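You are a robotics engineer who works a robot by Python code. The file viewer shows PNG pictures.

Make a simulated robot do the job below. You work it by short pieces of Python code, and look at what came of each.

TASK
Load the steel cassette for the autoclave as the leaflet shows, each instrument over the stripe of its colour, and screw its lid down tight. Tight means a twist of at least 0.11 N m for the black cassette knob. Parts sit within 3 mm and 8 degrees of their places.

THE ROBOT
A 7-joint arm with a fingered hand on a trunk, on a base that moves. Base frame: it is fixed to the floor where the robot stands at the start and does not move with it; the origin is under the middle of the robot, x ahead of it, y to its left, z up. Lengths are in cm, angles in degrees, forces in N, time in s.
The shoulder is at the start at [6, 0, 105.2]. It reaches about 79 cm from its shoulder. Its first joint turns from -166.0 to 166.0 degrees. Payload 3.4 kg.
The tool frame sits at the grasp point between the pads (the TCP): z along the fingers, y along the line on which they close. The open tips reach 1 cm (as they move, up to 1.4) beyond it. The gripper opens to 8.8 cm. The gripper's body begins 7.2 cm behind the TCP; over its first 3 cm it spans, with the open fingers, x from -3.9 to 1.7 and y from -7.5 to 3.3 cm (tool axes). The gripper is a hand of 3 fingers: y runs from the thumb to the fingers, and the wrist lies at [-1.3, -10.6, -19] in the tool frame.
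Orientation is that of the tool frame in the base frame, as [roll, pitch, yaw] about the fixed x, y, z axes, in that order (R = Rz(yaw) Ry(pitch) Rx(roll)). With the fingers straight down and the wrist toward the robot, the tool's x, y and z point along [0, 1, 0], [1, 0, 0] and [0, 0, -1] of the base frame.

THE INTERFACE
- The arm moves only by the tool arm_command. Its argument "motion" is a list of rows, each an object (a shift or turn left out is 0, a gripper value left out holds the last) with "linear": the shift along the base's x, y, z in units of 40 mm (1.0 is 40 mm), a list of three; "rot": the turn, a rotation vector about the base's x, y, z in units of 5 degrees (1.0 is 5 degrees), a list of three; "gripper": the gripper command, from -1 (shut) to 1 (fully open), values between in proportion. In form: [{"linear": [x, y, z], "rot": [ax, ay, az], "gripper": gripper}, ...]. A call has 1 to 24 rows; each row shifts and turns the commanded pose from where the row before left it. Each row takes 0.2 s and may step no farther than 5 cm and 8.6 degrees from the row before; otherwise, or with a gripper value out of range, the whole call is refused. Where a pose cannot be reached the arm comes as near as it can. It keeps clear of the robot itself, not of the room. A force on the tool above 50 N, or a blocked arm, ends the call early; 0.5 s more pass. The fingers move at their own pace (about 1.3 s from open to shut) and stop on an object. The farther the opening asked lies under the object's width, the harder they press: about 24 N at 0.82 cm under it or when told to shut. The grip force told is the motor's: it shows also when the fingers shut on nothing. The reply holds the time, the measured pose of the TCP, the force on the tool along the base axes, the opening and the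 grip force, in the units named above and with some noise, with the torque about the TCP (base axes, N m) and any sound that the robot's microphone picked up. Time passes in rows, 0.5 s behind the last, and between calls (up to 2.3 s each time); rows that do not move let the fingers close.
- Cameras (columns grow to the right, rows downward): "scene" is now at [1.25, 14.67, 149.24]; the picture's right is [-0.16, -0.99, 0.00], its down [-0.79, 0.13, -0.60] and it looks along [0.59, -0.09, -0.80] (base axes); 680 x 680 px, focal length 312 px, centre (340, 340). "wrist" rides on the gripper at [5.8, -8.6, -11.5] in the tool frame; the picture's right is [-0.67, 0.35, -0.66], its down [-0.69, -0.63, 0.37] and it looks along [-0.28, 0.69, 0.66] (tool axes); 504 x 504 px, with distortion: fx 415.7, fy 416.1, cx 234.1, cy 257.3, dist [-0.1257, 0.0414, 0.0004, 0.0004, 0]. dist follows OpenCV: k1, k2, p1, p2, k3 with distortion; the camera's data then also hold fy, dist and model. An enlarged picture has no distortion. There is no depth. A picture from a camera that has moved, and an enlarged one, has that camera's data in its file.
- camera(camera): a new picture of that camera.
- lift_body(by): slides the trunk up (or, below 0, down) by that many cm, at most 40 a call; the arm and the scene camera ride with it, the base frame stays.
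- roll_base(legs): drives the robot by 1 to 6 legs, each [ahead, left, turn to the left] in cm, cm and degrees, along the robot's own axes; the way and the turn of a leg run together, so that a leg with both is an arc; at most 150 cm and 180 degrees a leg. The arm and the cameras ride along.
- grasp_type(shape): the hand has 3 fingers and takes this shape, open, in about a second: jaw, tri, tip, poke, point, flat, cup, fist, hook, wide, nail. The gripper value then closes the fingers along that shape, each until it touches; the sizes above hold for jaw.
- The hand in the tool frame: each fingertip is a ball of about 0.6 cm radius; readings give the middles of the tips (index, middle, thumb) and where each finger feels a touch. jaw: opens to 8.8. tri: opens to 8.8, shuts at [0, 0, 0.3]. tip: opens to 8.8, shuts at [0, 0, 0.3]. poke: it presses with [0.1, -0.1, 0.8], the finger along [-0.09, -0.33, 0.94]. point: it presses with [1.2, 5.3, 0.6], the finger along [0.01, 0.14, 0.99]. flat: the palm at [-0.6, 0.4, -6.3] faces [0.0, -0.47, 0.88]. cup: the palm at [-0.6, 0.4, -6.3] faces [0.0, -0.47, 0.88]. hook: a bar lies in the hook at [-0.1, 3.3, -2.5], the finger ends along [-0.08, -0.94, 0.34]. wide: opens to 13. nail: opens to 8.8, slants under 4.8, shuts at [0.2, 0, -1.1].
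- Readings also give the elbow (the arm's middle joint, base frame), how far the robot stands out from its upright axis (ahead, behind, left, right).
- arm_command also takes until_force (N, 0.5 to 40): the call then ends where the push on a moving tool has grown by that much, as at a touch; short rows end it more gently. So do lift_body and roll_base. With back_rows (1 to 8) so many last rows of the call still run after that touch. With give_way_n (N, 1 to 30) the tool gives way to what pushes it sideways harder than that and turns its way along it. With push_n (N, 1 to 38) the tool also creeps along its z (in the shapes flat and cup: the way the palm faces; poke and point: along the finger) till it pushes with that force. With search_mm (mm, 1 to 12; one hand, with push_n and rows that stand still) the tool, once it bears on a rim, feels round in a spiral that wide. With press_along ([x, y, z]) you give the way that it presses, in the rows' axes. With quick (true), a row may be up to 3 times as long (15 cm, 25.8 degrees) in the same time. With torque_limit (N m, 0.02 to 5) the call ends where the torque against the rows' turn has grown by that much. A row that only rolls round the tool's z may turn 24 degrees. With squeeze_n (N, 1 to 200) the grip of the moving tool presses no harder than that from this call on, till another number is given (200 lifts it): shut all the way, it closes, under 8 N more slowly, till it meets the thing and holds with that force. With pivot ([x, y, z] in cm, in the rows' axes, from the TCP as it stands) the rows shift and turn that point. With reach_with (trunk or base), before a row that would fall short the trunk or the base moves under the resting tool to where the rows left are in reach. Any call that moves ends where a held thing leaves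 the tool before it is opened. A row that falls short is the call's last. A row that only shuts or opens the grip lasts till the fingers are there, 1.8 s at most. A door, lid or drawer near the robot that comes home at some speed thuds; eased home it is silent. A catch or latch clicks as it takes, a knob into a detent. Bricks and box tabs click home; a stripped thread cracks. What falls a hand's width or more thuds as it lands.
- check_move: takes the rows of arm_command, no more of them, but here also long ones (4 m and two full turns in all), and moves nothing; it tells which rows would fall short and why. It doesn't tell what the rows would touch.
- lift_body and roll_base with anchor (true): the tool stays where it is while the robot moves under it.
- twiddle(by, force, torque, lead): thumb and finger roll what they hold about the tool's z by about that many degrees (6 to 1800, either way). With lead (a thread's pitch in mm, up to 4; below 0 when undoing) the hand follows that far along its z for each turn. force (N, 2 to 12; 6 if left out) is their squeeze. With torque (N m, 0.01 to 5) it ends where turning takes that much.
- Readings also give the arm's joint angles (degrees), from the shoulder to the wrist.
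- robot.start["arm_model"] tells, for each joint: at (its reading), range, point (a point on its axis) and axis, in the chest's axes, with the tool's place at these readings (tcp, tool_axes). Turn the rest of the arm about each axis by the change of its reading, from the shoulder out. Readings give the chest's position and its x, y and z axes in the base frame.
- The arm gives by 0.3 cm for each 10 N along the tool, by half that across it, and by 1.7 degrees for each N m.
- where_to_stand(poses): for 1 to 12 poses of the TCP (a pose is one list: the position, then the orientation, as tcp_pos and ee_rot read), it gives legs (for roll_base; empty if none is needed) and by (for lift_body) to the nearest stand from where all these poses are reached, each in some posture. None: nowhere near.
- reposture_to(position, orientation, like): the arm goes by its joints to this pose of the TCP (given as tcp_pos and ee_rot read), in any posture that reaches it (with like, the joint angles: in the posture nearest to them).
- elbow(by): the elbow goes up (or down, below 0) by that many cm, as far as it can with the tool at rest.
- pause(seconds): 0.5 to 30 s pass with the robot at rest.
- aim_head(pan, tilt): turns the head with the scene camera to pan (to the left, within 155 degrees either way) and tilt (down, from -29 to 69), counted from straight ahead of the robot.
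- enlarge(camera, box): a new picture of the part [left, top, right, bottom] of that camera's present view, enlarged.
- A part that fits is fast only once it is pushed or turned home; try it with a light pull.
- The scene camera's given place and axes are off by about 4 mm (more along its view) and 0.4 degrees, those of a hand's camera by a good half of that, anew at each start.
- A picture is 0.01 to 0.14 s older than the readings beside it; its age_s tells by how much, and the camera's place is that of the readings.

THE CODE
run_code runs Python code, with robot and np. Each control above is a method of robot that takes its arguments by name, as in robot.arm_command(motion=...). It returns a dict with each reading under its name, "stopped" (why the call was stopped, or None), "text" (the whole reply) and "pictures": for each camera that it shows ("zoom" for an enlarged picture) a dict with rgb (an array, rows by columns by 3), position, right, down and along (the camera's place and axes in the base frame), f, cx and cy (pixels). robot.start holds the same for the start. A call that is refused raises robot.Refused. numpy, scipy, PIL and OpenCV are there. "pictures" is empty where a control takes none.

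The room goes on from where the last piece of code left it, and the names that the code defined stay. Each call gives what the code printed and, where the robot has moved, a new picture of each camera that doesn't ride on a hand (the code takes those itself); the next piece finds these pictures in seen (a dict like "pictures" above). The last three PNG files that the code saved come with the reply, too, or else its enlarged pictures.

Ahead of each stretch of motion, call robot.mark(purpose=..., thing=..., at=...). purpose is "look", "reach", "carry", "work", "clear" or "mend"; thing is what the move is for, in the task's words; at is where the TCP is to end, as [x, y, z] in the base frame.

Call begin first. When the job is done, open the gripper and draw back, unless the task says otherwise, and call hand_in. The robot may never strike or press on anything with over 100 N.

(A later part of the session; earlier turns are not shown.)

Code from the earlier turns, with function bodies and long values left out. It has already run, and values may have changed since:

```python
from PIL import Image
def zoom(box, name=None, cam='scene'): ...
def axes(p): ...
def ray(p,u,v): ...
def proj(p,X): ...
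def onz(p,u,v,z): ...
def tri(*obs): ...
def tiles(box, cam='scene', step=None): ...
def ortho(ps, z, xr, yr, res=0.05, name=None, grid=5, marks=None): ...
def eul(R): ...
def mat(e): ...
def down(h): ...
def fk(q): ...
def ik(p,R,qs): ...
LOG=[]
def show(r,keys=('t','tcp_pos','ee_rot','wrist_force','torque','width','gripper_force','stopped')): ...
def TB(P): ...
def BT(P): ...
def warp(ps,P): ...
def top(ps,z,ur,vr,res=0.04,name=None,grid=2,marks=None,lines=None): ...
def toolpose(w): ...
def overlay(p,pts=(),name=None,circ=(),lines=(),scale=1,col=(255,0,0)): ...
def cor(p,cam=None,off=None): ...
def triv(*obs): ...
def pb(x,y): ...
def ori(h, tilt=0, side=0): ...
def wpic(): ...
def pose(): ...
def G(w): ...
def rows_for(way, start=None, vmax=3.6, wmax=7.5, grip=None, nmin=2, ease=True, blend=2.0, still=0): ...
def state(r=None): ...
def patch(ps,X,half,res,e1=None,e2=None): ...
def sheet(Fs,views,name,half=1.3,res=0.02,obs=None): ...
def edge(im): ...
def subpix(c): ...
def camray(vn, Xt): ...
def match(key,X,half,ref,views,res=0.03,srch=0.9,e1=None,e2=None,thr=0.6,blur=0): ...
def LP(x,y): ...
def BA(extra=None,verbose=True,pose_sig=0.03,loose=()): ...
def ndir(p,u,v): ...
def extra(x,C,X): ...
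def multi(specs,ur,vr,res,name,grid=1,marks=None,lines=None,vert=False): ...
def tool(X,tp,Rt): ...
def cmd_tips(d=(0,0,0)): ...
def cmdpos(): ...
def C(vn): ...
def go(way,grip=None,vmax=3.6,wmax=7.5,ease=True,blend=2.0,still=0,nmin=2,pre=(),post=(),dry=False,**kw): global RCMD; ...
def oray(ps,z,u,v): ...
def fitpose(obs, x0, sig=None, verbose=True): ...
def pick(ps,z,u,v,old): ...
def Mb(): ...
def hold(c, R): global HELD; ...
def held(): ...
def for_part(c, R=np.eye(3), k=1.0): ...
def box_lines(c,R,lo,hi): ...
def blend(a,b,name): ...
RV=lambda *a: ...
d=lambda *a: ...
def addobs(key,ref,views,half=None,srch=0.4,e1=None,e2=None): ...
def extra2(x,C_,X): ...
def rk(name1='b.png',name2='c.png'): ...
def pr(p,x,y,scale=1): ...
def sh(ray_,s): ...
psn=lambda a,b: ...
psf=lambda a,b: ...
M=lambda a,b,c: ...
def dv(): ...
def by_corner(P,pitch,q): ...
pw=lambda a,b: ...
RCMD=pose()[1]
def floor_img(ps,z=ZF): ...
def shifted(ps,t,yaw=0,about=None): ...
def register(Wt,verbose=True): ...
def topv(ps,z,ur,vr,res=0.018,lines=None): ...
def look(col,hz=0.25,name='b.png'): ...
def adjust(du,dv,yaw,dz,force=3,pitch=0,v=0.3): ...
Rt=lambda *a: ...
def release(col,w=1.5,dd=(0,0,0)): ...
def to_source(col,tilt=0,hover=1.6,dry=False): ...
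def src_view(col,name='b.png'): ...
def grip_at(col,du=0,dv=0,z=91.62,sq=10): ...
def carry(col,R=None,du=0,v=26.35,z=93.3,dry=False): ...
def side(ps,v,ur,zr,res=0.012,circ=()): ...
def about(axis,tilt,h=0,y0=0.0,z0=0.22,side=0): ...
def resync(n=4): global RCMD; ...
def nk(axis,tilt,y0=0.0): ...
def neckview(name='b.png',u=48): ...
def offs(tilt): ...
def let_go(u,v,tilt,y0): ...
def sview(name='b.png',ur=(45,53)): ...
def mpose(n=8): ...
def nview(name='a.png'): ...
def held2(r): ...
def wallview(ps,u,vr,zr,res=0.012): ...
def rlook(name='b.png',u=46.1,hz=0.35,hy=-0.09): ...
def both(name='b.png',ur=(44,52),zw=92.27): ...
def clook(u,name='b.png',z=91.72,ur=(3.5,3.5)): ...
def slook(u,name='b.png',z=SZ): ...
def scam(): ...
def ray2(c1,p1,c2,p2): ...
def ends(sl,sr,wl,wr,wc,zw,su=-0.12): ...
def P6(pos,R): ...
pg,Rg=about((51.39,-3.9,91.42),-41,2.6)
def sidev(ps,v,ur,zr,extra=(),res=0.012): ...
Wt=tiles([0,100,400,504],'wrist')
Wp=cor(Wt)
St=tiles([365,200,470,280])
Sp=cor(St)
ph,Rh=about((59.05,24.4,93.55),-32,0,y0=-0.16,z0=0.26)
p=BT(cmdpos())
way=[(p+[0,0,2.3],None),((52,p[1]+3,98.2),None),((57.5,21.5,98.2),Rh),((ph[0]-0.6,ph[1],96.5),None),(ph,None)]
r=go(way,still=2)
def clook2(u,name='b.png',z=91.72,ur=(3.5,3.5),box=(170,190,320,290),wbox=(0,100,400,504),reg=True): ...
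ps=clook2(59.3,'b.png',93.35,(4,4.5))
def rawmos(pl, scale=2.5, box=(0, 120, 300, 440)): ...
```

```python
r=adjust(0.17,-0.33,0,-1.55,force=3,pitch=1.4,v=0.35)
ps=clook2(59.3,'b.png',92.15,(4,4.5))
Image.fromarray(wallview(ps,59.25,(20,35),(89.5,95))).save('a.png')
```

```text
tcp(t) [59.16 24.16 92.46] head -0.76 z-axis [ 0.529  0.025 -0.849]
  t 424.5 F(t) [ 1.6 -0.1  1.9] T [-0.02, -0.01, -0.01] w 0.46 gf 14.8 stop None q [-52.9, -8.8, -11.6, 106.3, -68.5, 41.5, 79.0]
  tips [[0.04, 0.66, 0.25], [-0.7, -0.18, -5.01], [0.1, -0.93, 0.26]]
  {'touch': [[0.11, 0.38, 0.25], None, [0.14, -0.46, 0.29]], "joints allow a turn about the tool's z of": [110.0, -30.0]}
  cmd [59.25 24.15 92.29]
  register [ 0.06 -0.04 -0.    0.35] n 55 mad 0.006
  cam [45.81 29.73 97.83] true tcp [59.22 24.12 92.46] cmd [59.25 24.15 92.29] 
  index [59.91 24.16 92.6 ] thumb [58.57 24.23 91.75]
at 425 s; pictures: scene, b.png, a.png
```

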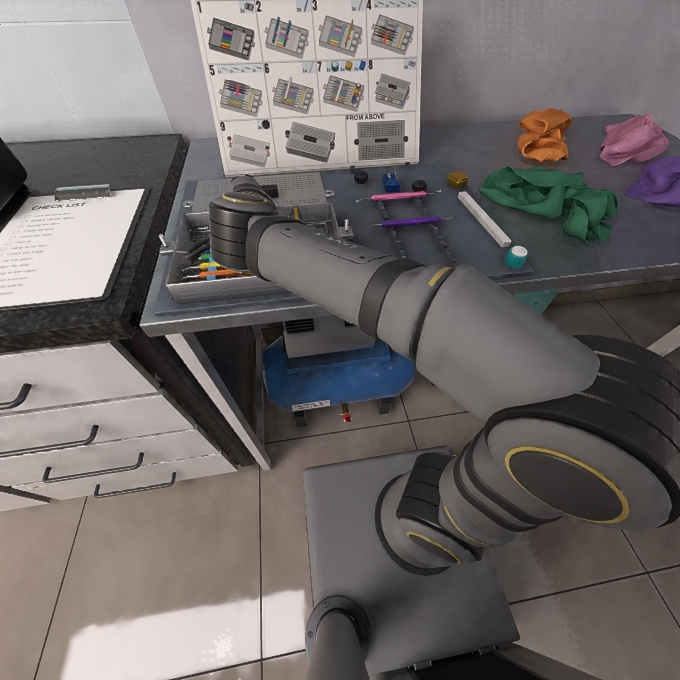

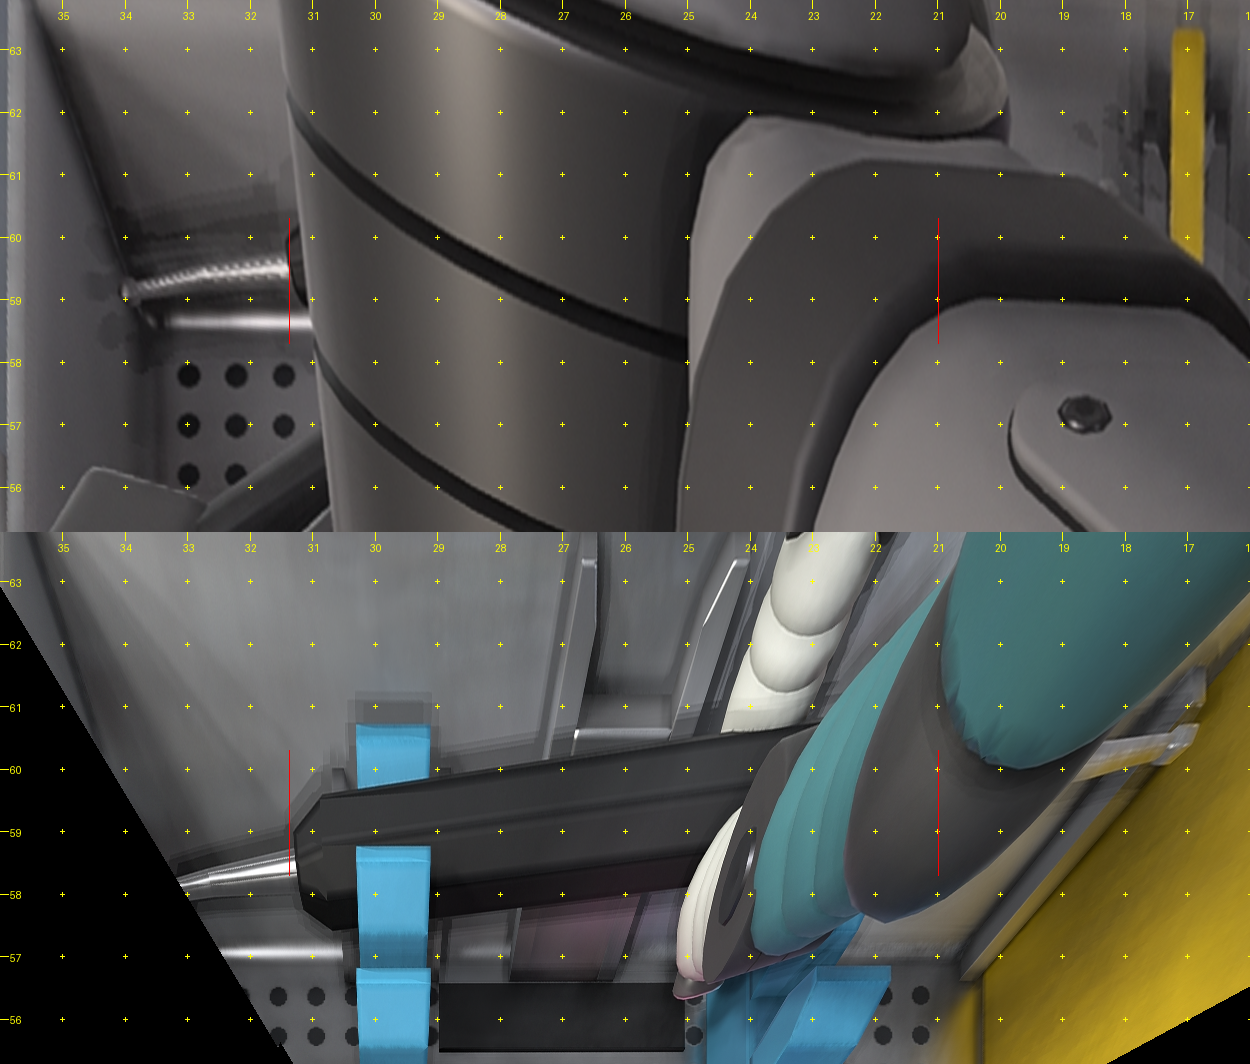

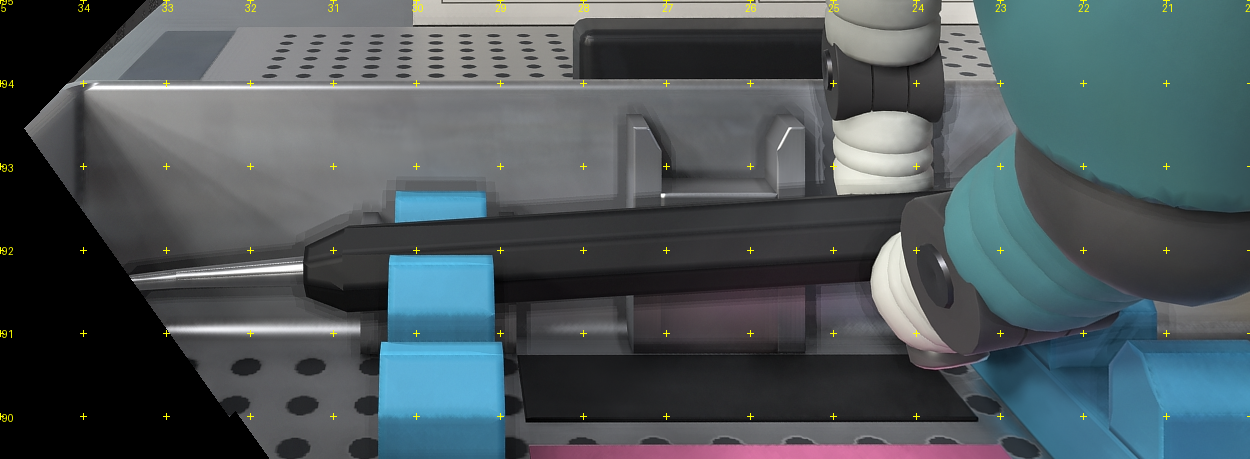

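```python
p=BT(cmdpos()); R=Rt(0,0,0.8)@RCMD
r=go([(p+[0.1,0.03,-0.03],R),(p+[0.1,0.03,-0.45],None)],vmax=0.12,wmax=1,ease=False,blend=0.03,until_force=4)
if r['stopped']: resync()
ps=clook2(59.3,'b.png',91.75,(4,4.5))
Image.fromarray(wallview(ps,59.28,(16,35),(89.5,95),0.014)).save('a.png')
```

```text
tcp(t) [59.4  24.24 92.02] head -0.33 z-axis [ 0.528  0.029 -0.849]
  t 425.8 F(t) [-0.4  0.4  3.3] T [-0.02, -0.02, 0.02] w 0.43 gf 14.5 stop None q [-52.6, -8.6, -11.7, 107.1, -69.2, 40.4, 79.9]
  tips [[0.21, 0.77, 0.41], [-0.7, -0.18, -5.01], [0.08, -0.96, 0.19]]
  {'touch': [[0.12, 0.4, 0.32], None, [0.01, -0.48, 0.19]], "joints allow a turn about the tool's z of": [110.0, -30.0]}
  cmd [59.37 24.09 91.83]
  register [-0.07 -0.08 -0.07  0.42] n 40 mad 0.006
  cam [45.9  29.67 97.28] true tcp [59.36 24.16 91.94] cmd [59.32 24.09 91.84] 
  index [60.22 24.37 92.  ] thumb [58.64 24.25 91.27]
at 448 s; pictures: scene, b.png, a.png
```

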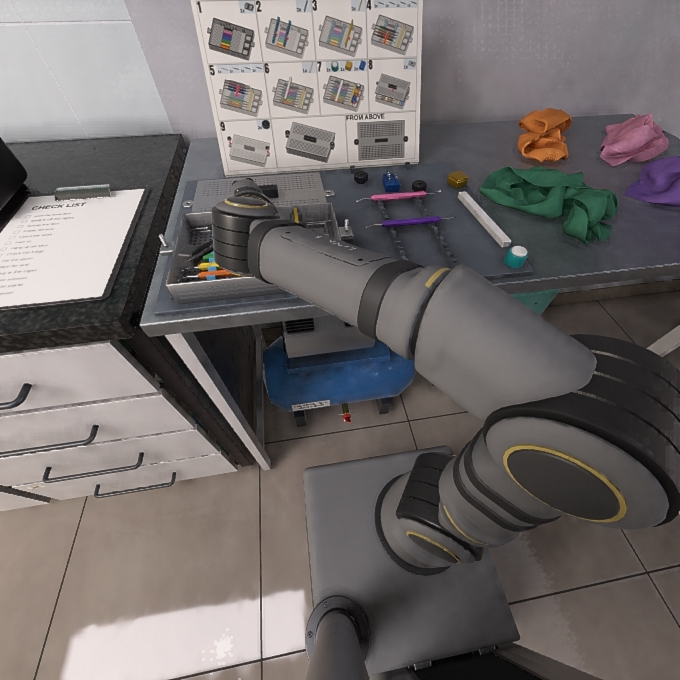

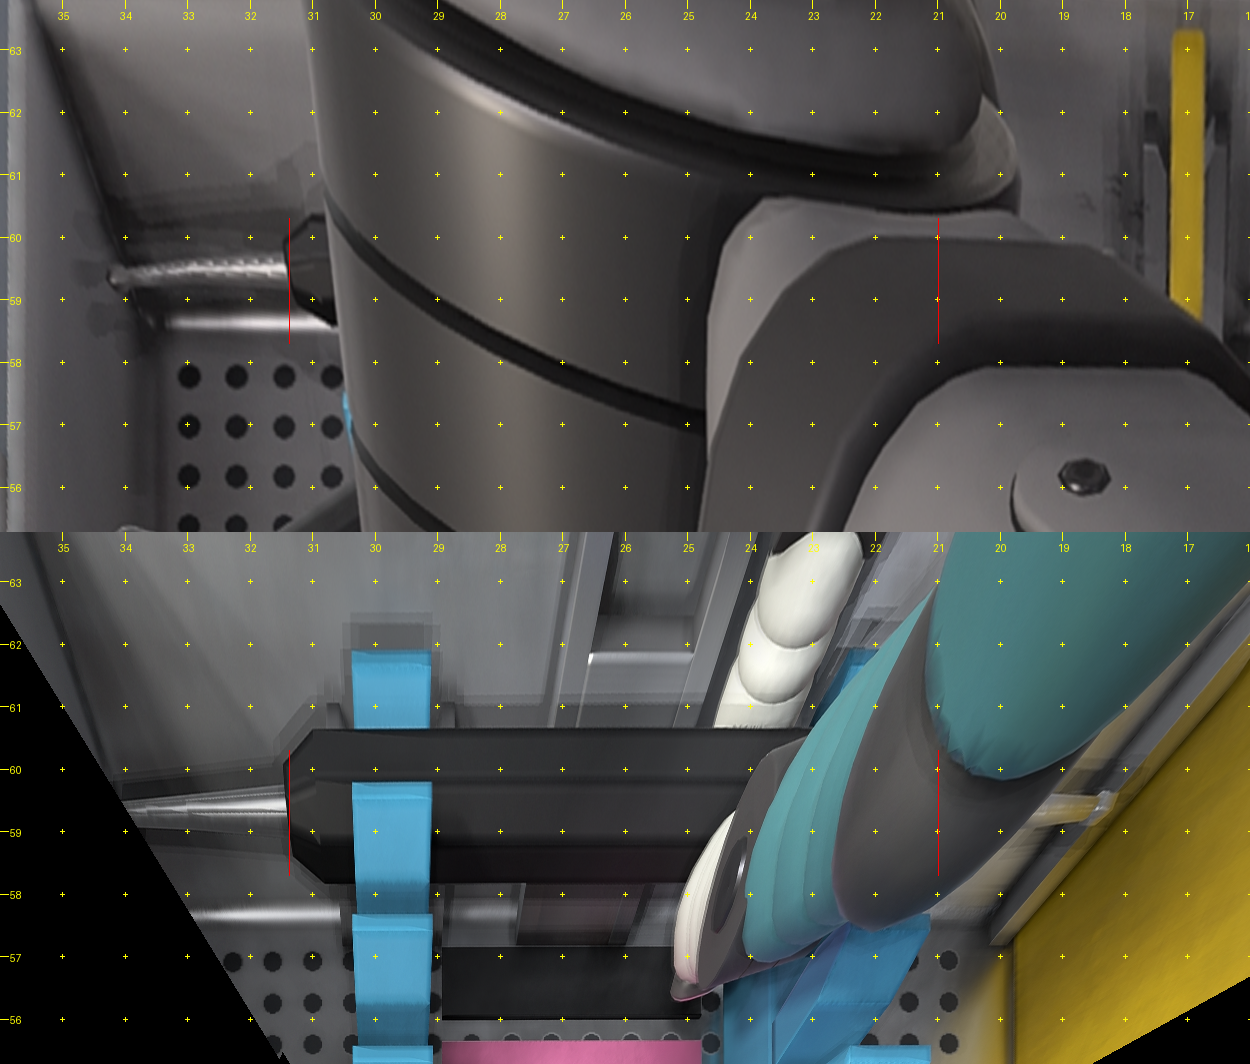

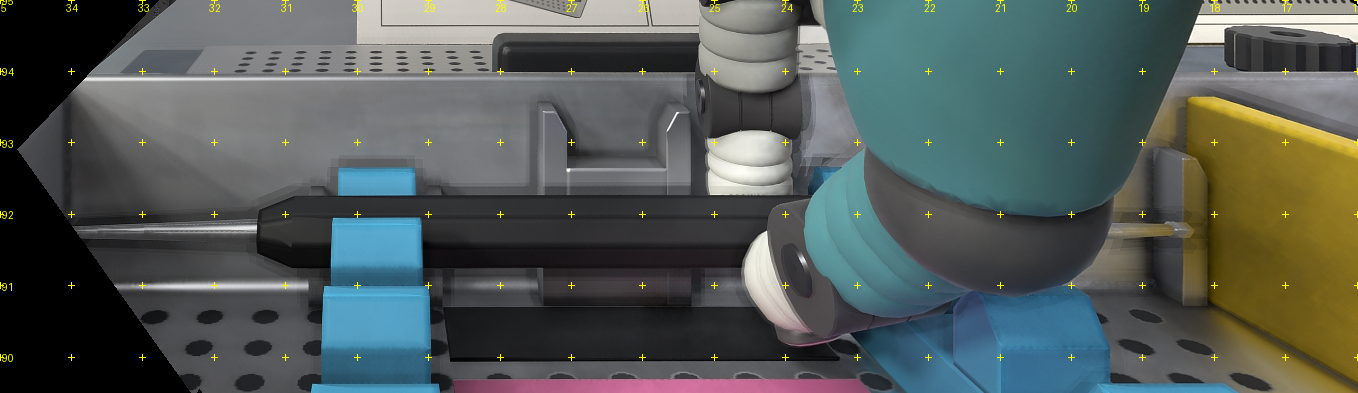

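```python
robot.mark(purpose='clear',thing='black instrument',at=[float(x) for x in TB([58.5,24.1,92.6])])
rows=[{'linear':d(-0.15,0,0.0),'gripper':G(0.9)},{'linear':d(-0.17,0,0.03),'gripper':G(1.25)},{'linear':d(-0.15,0,0.06),'gripper':G(1.6)},{'linear':d(-0.12,0,0.2)},{'linear':d(-0.2,0,0.4)},{}]
r=robot.arm_command(motion=rows); state(r)
ps=clook2(59.3,'b.png',91.72,(4,4.5))
Image.fromarray(wallview(ps,59.28,(16,35),(89.5,95),0.014)).save('a.png')
```

```text
tcp(t) [58.45 24.21 92.51] head -0.32 z-axis [ 0.528  0.028 -0.848]
  t 450.3 F(t) [-0.5 -0.6 -0.5] T [0.02, 0.01, 0.02] w 1.81 gf 0.1 stop None q [-53.0, -10.2, -10.9, 107.6, -68.6, 41.8, 79.0]
  tips [[-0.07, 1.36, 0.31], [-0.71, -0.2, -4.07], [0.07, -1.42, 0.19]]
  {"joints allow a turn about the tool's z of": [110.0, -30.0]}
  register [ 0.05 -0.12 -0.03  0.41] n 44 mad 0.005
  cam [45.04 29.6  97.85] true tcp [58.5  24.09 92.48] cmd [58.55 24.15 92.53] 
  index [59.82 24.02 92.94] thumb [57.39 24.17 91.57]
at 450 s; pictures: scene, b.png, a.png
```

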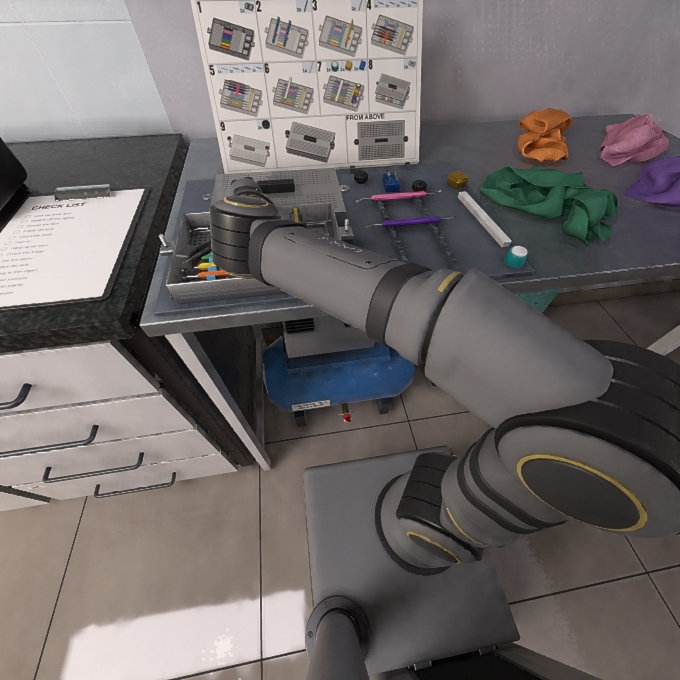

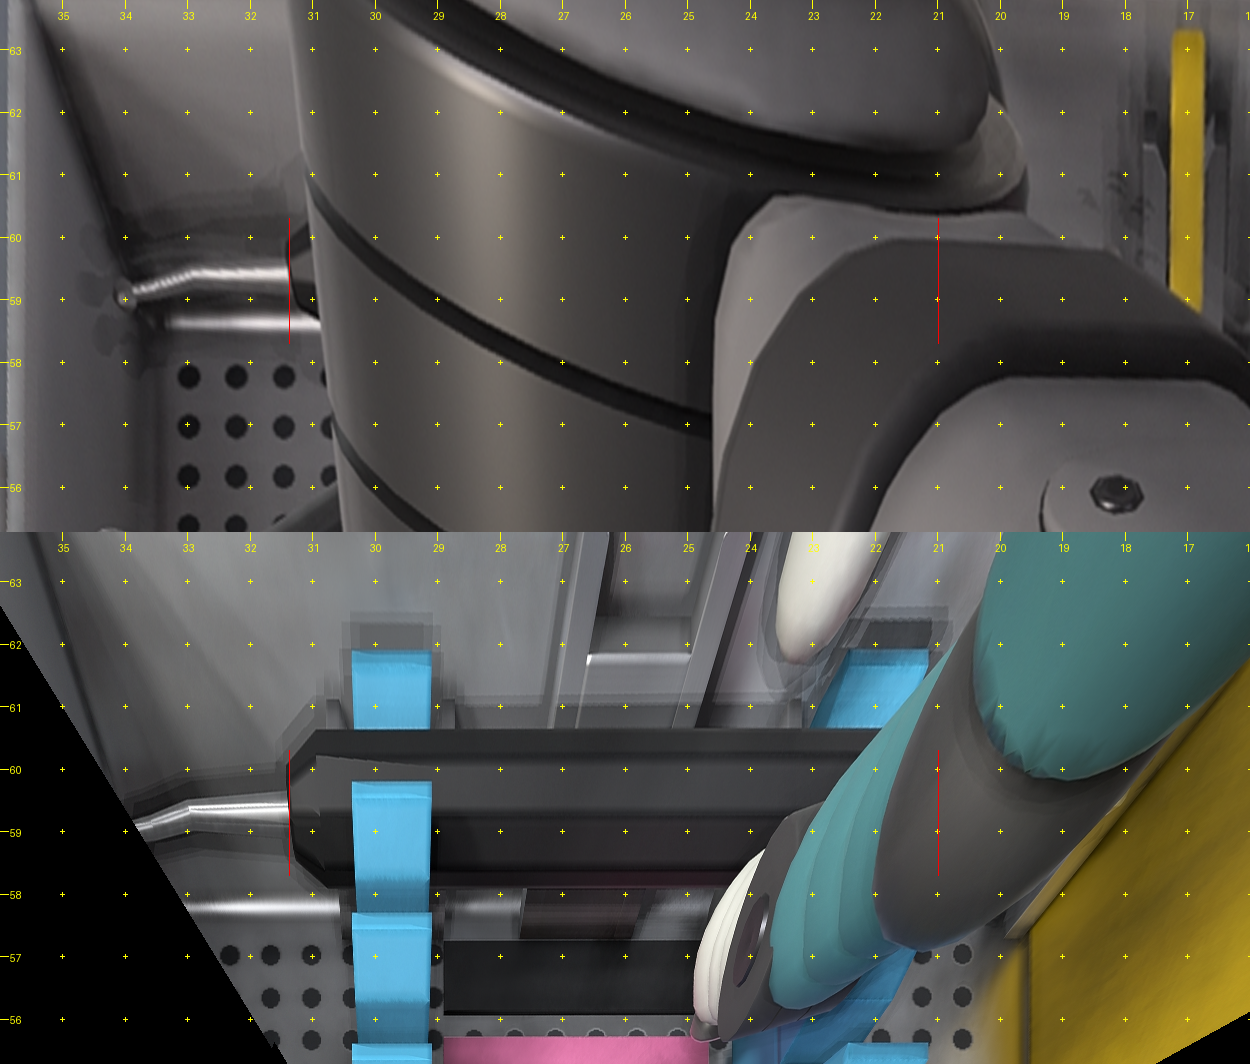

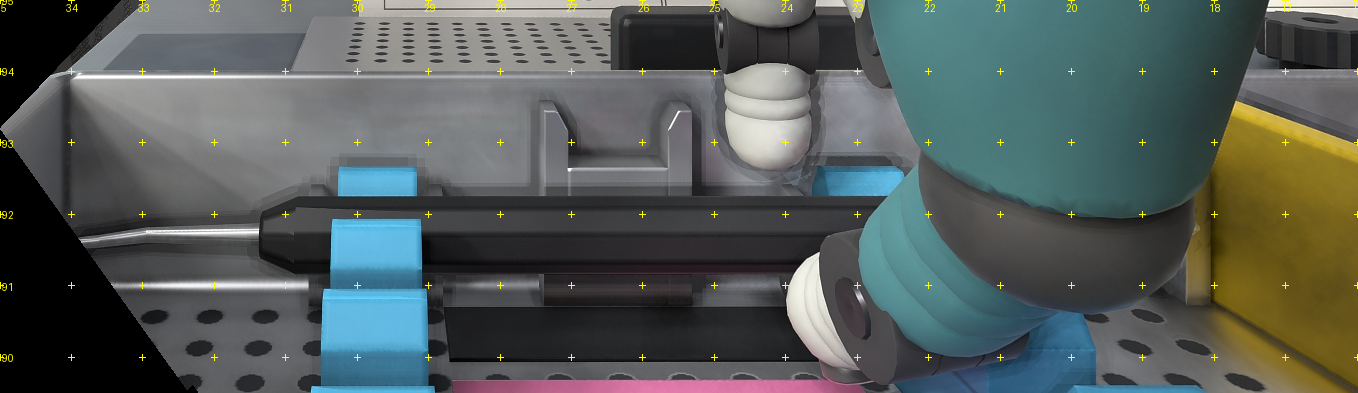

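```python
print(r['text'][-600:])
St=tiles([170,140,490,260]); Sp=cor(St)
Image.fromarray(np.hstack([topv(Sp,90.25,(58,84),(-20,42),0.045)])).save('a.png')
Image.fromarray(zoom([200,120,400,260])['rgb']).save('b.png')
```

```text
t_force: [-0.4, -0.7, -0.5]
torque: [0.02, 0.01, 0.02]
width: 1.81
gripper_force: 0.1
shape: tip
fingertips: [[-0.07, 1.36, 0.31], [-0.71, -0.2, -4.07], [0.07, -1.42, 0.19]]
joint angles: [-53.0, -10.2, -10.9, 107.6, -68.6, 41.8, 79.0]
elbow: [15.75, 4.87, 103.71]
joints allow a turn about the tool's z of: [110.0, -30.0]
trunk travel left (down, up): [-24.8, 34.2]
robot x, y, heading: [10.11, 5.35, 11.8]
stands out: [50.1, 26.3, 28.8, 26.7]
chest position: [9.73, 5.06, 77.52]
chest axes: [[0.9788, 0.2049, 0.0006], [-0.2049, 0.9788, -0.0008], [-0.0007, 0.0006, 1.0]]
head pan, tilt: [-9.1, 53.4]
at 450 s; pictures: a.png, b.png
```

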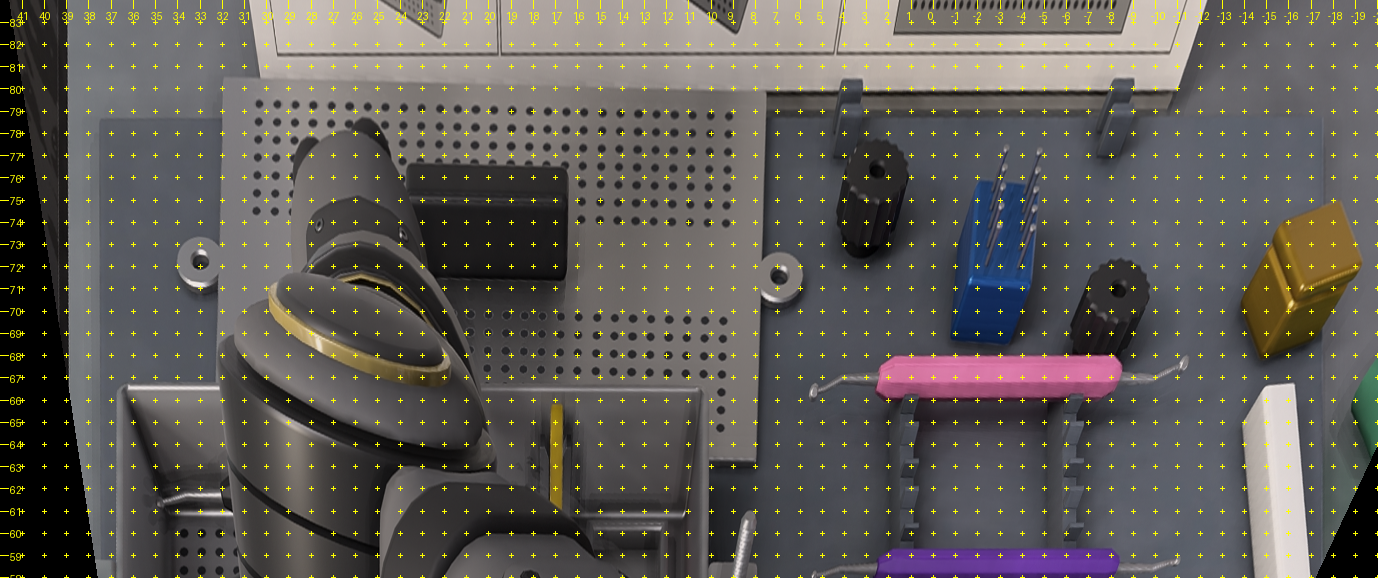

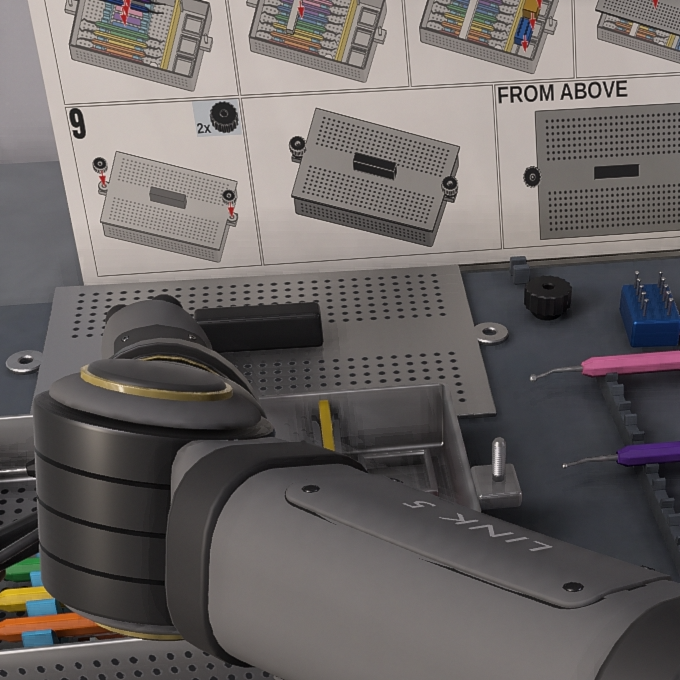

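```python
Image.fromarray(topv(Sp,91.42,(54,69),(-12,8),0.02)).save('a.png')
pg,Rg=about((65.15,-2.2,91.42),-41,0); zg=BT(Rg[:,2]); print(pg)
robot.mark(purpose='reach',thing='pink instrument',at=[float(x) for x in TB(pg)])
resync(); p=BT(cmdpos())
way=[(p+[-0.7,0,1.8],None),((57.8,21.5,98),None),((61,3,98),ori(0,-37)),(pg-5.2*zg,Rg),(pg-2.2*zg,None)]
go(way,dry=True)
r=go(way,still=2,grip=1.5); print(BT(r['elbow']))
Wt=tiles([0,100,400,504],'wrist'); Wp=cor(Wt); print('cam',BT(Wp[0]['position']).round(2))
Image.fromarray(topv(Wp,91.42,(58,70),(-11,7),0.016)).save('b.png')
```

```text
[65.006 -2.2   91.586]
12 every row is in reach
fingertips at the last pose, as now bent (base frame): [[63.8, 11.4, 93.9], [60.0, 9.8, 96.2], [61.7, 10.9, 92.2]]
tcp(t) [63.46 -2.08 93.24] head -0.04 z-axis [ 0.659  0.004 -0.752]
  t 453.6 F(t) [-0.8  0.3 -0.8] T [0.0, 0.0, 0.02] w 1.63 gf 0.1 stop None q [-42.4, -24.5, -43.8, 118.0, -71.7, 4.4, 55.7]
  tips [[-0.06, 1.33, 0.28], [-0.71, -0.34, -3.91], [0.07, -1.42, 0.19]]
  {'mean force': [0.07, 0.07, 0.16], "joints allow a turn about the tool's z of": [0.0, -180.0]}
  cmd [63.58 -2.2  93.23]
[ 12.087  -4.595 102.24 ]
cam [49.4   3.72 96.24]
at 454 s; pictures: scene, a.png, b.png
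```

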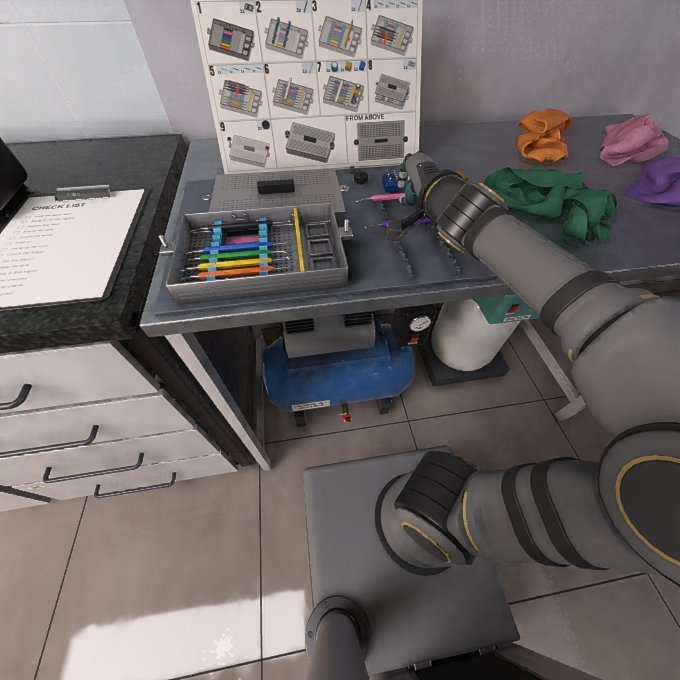

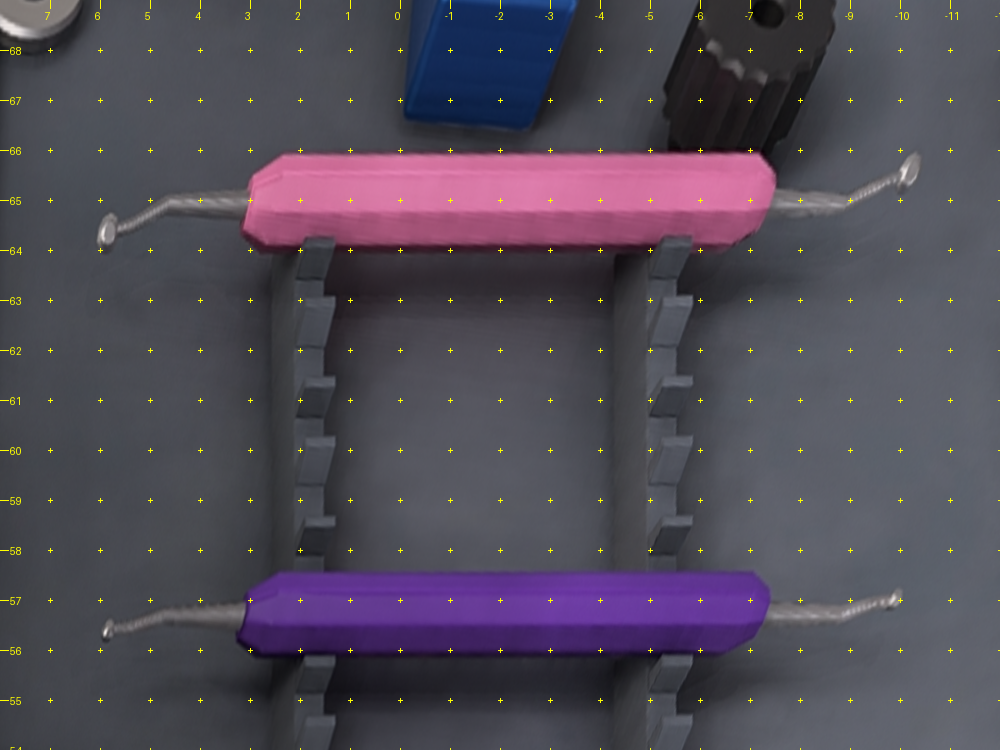

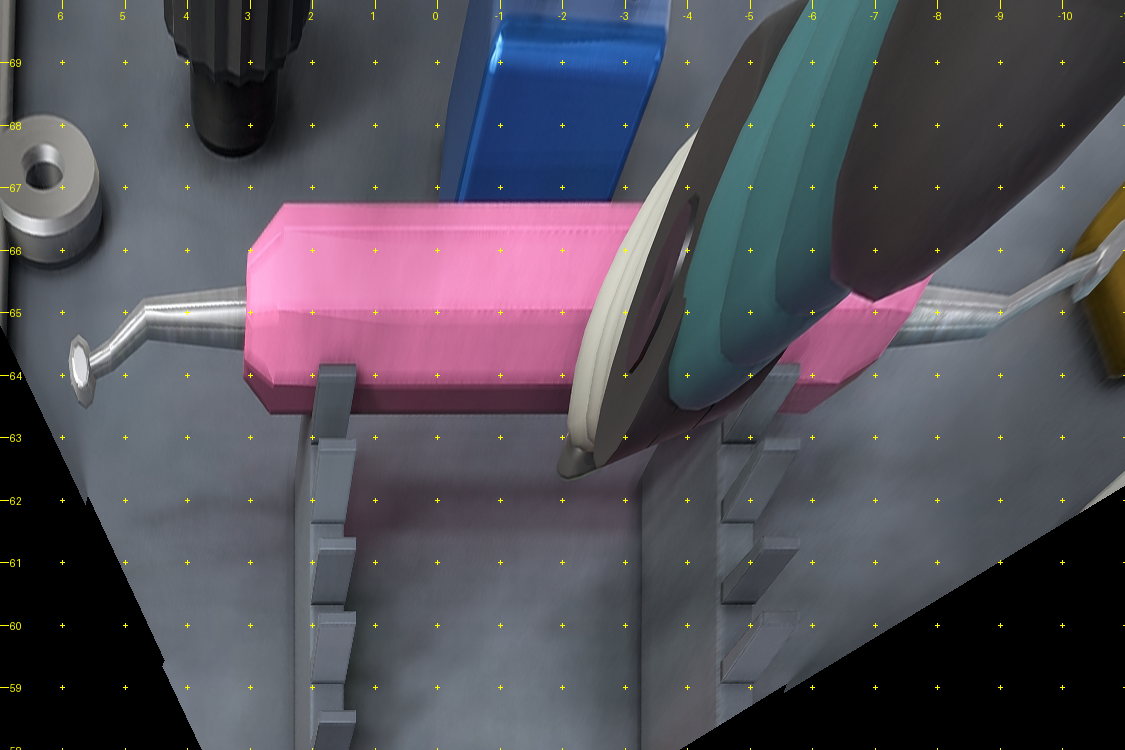

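```python
r=go([(pg+[-0.05,0,-0.06],None)],vmax=0.6,blend=0.1,still=2,until_force=4)
ok=False
if not r['stopped']:
    r=robot.arm_command(motion=[{'gripper':-1},{},{}],squeeze_n=13); state(r)
    ok=held2(r) and abs((r['touch'][0][2]+r['touch'][2][2])/2-(r['fingertips'][0][2]+r['fingertips'][2][2])/2)<0.12 and r['gripper_force']>8
Wt=tiles([0,100,400,504],'wrist'); Wp=cor(Wt)
Image.fromarray(topv(Wp,91.42,(61,69),(-11,7),0.016)).save('a.png')
print(ok)
if ok:
    y0=(r['touch'][0][1]+r['touch'][2][1])/2
    ph,Rh=about((57.45,26.2,93.15),-9,0,y0=y0,z0=0.27); print(ph)
    robot.mark(purpose='carry',thing='pink instrument',at=[float(x) for x in TB(ph+[0,0,-1.2])])
    p=BT(cmdpos())
    way=[(p+[0,0,2.3],None),((64,p[1]+3,98.2),ori(0,-37)),((57.8,23.3,98.2),Rh),((ph[0],ph[1],96.3),None),(ph,None)]
    r=go(way,still=2)
    ps=clook2(57.4,'b.png',93.1,(4,4.5))
```

```text
tcp(t) [64.87 -2.24 91.64] head -0.04 z-axis [ 0.658  0.004 -0.753]
  t 455.2 F(t) [-0.5 -0.5  1.5] T [0.04, 0.05, 0.02] w 1.62 gf 0.1 stop None q [-28.2, -16.0, -35.3, 117.8, -66.9, -4.6, 56.7]
  tips [[-0.06, 1.33, 0.28], [-0.71, -0.34, -3.91], [-0.02, -1.34, 0.23]]
  {'mean force': [-0.55, -0.07, 1.26], 'touch': [None, None, [0.33, -1.6, 0.99]], "joints allow a turn about the tool's z of": [0.0, 0.0]}
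  cmd [64.95 -2.19 91.53]
tcp(t) [64.85 -2.28 91.59] head -0.04 z-axis [ 0.659  0.005 -0.752]
  t 457.8 F(t) [ 0.6 -0.3 -0.3] T [0.03, 0.0, 0.01] w 0.85 gf 13.2 stop None q [-28.0, -16.0, -35.2, 117.9, -66.7, -4.8, 56.6]
  tips [[0.04, 0.9, 0.35], [-0.66, -0.11, -4.89], [0.02, -0.76, 0.11]]
  {'mean force': [0.18, -0.22, 0.13], 'touch': [[0.04, 0.52, 0.25], None, [0.02, -0.29, 0.18]], "joints allow a turn about the tool's z of": [0.0, 0.0]}
True
[57.294 26.2   93.399]
tcp(t) [57.22 26.15 93.29] head -0.07 z-axis [ 0.157  0.003 -0.988]
  t 461.5 F(t) [-0.5  0.4 -0.5] T [0.02, 0.0, -0.02] w 0.86 gf 12.8 stop None q [-80.4, 2.9, -43.3, 81.1, -27.7, 60.7, 43.4]
  tips [[0.04, 0.9, 0.35], [-0.66, -0.11, -4.89], [0.02, -0.76, 0.11]]
  {'mean force': [0.11, 0.04, 0.06], 'touch': [[0.13, 0.55, 0.29], None, [0.06, -0.3, 0.23]], "joints allow a turn about the tool's z of": [70.0, -110.0]}
  cmd [57.3  26.19 93.41]
  register [-0.11 -0.17 -0.11  0.38] n 128 mad 0.004
  cam [ 46.79  31.76 103.2 ] true tcp [57.12 25.98 93.18] cmd [57.3  26.19 93.41] 
  index [58.06 26.02 92.98] thumb [56.38 26.   92.95]
at 462 s; pictures: scene, a.png, b.png
```

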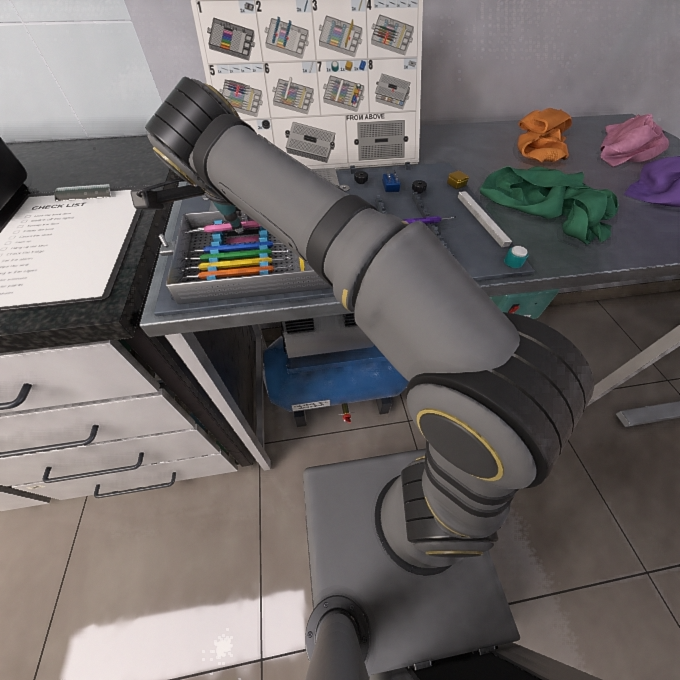

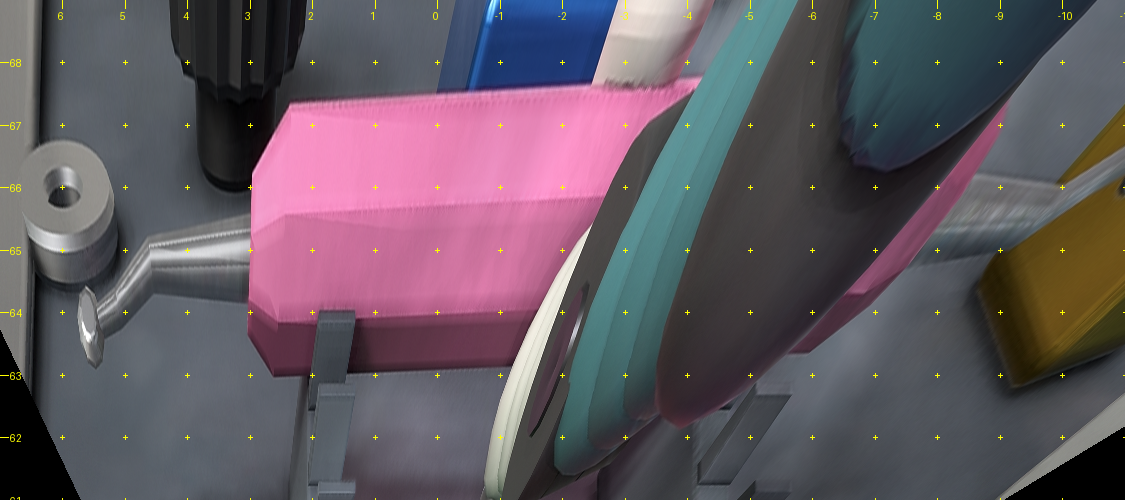

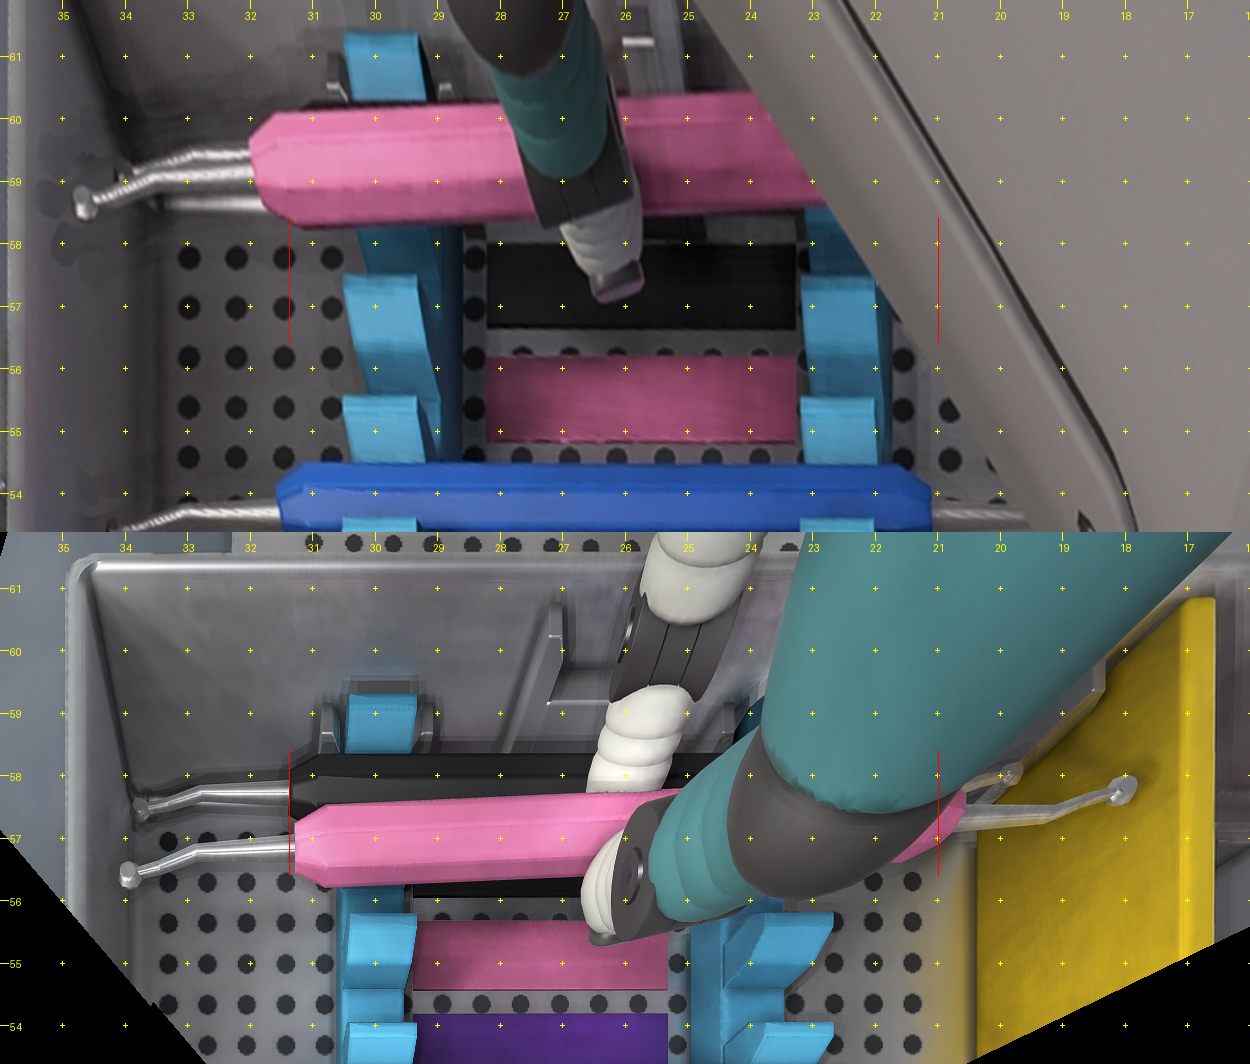

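```python
ends((59.15,31.95),(59.57,21.15),(56.85,31.3),(57.3,20.6),(46.79,31.76,103.2),93.1,-0.15)
ends((59.42,31.5),(59.42,21.1),(57.73,31.36),(57.73,22.2),(46.79,31.76,103.2),93.1,-0.15)
```

```text
L [56.87 31.3  93.08] 0.0 R [56.95 20.95 93.35] 0.13 centre [56.91 26.12 93.21] len 10.36 needs yaw -0.5 pitch 1.5
L [58.83 31.34 92.04] 0.08 R [59.01 21.08 91.9 ] 0.03 centre [58.92 26.21 91.97] len 10.27 needs yaw -1.0 pitch -0.8
at 462 s; pictures: none, as the robot has not moved
```

```python
r=adjust(0.14,0.03,-0.3,-0.95,force=2.5,pitch=2,v=0.25)
if r['stopped']: resync()
ps=clook2(57.4,'b.png',92.05,(4,4.5))
```

```text
tcp(t) [57.44 26.12 92.34] head -0.34 z-axis [ 0.155  0.032 -0.987]
  t 463.0 F(t) [0.4 0.  0.7] T [0.02, 0.02, 0.02] w 0.85 gf 13.2 stop None q [-80.1, 2.0, -43.2, 83.6, -27.6, 58.2, 44.9]
  tips [[0.03, 0.81, 0.26], [-0.66, -0.11, -4.89], [-0.01, -0.79, 0.1]]
  {'touch': [[0.11, 0.71, 0.35], None, [0.07, -0.36, 0.21]], "joints allow a turn about the tool's z of": [70.0, -110.0]}
  cmd [57.42 26.22 92.45]
  register [-0.14 -0.08 -0.04  0.32] n 107 mad 0.005
  cam [ 47.    31.53 102.51] true tcp [57.3  26.04 92.3 ] cmd [57.42 26.22 92.45] 
  index [58.14 26.07 92.17] thumb [56.53 26.04 92.08]
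at 463 s; pictures: scene, b.png
```

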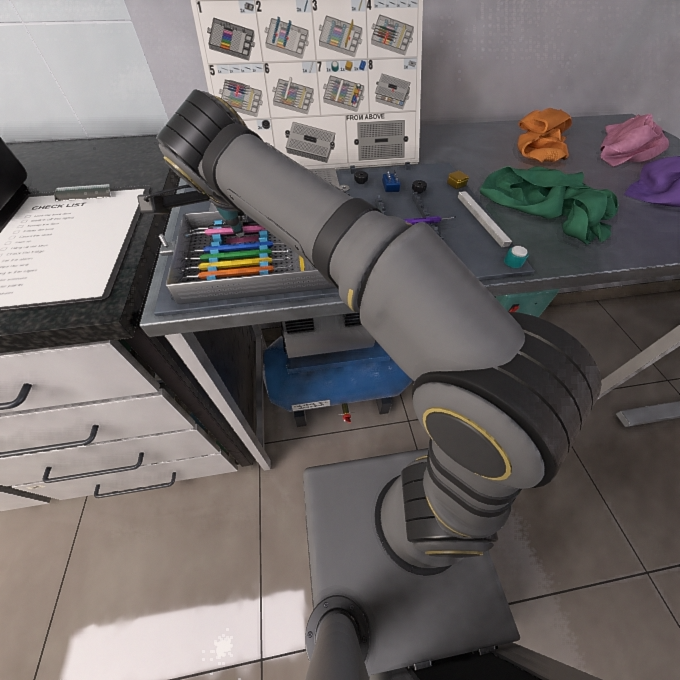

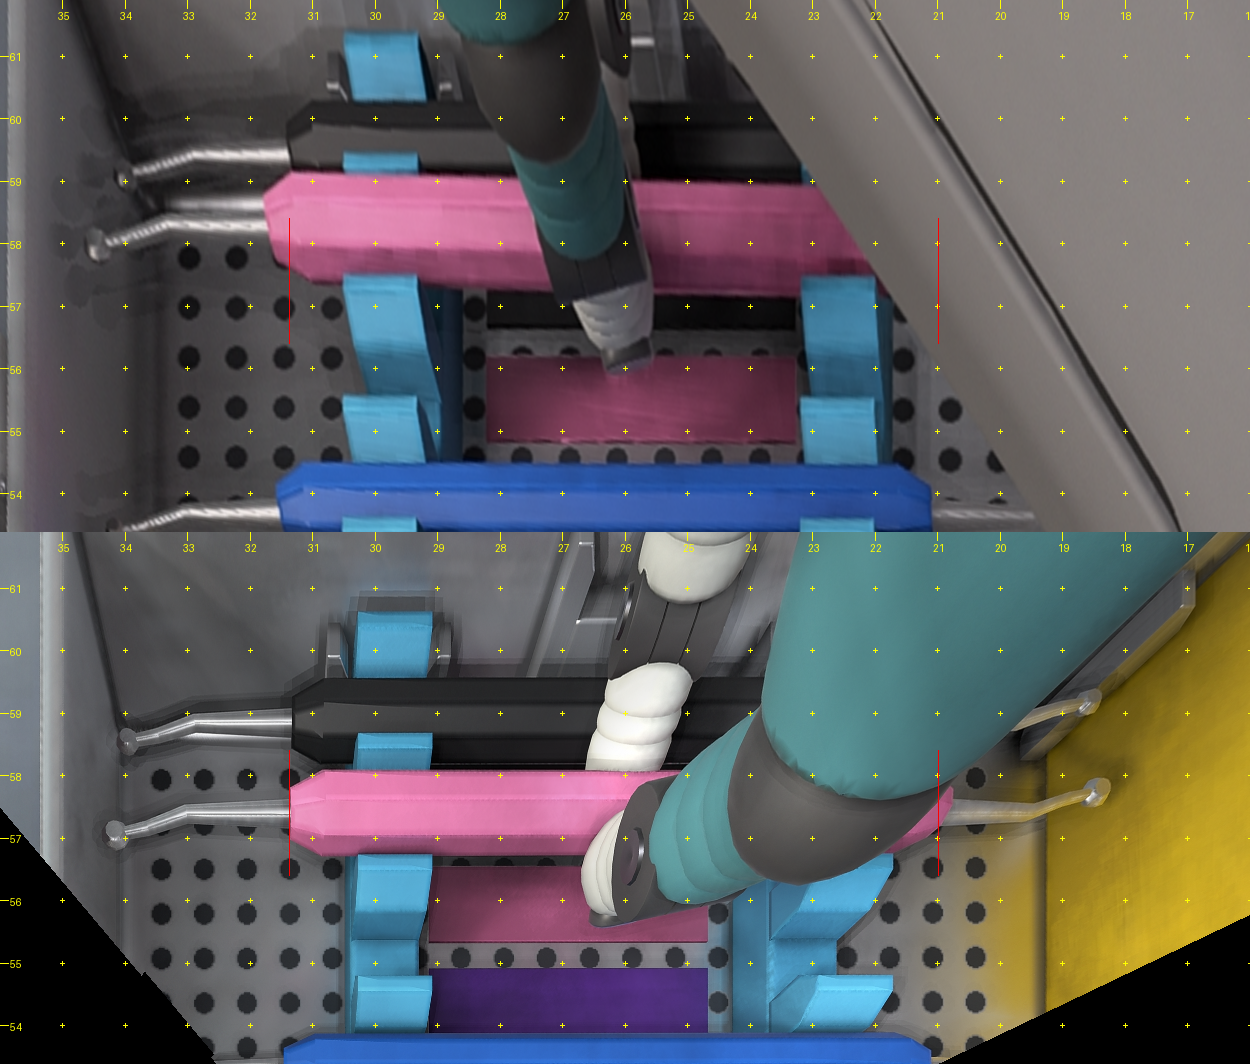

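```python
robot.mark(purpose='clear',thing='pink instrument',at=[float(x) for x in TB([56.7,26.2,93.9])])
rows=[{'linear':d(-0.1,0,0.0),'gripper':G(0.95)},{'linear':d(-0.17,0,0.02),'gripper':G(1.25)},{'linear':d(-0.15,0,0.05),'gripper':G(1.55)},{'linear':d(-0.03,0,0.2)},{'linear':d(-0.06,0,0.5)},{'linear':d(-0.1,0,0.7)}]
r=robot.arm_command(motion=rows); state(r)
ps=clook2(56.4,'b.png',91.72,(4,4.5))
```

```text
tcp(t) [56.76 26.22 93.83] head -0.32 z-axis [ 0.154  0.034 -0.987]
  t 464.8 F(t) [ 0.  -0.9 -0.5] T [0.01, 0.02, -0.02] w 1.4 gf 0.1 stop None q [-80.2, 1.7, -42.5, 81.2, -27.6, 60.9, 44.3]
  tips [[-0.08, 1.31, 0.33], [-0.66, -0.26, -4.5], [-0.04, -1.38, 0.23]]
  {"joints allow a turn about the tool's z of": [70.0, -110.0]}
  register [-0.03 -0.05 -0.16  0.41] n 110 mad 0.002
  cam [ 46.43  31.62 103.9 ] true tcp [56.73 26.17 93.67] cmd [56.83 26.24 93.95] 
  index [58.08 26.09 93.54] thumb [55.41 26.14 93.23]
at 465 s; pictures: scene, b.png
```

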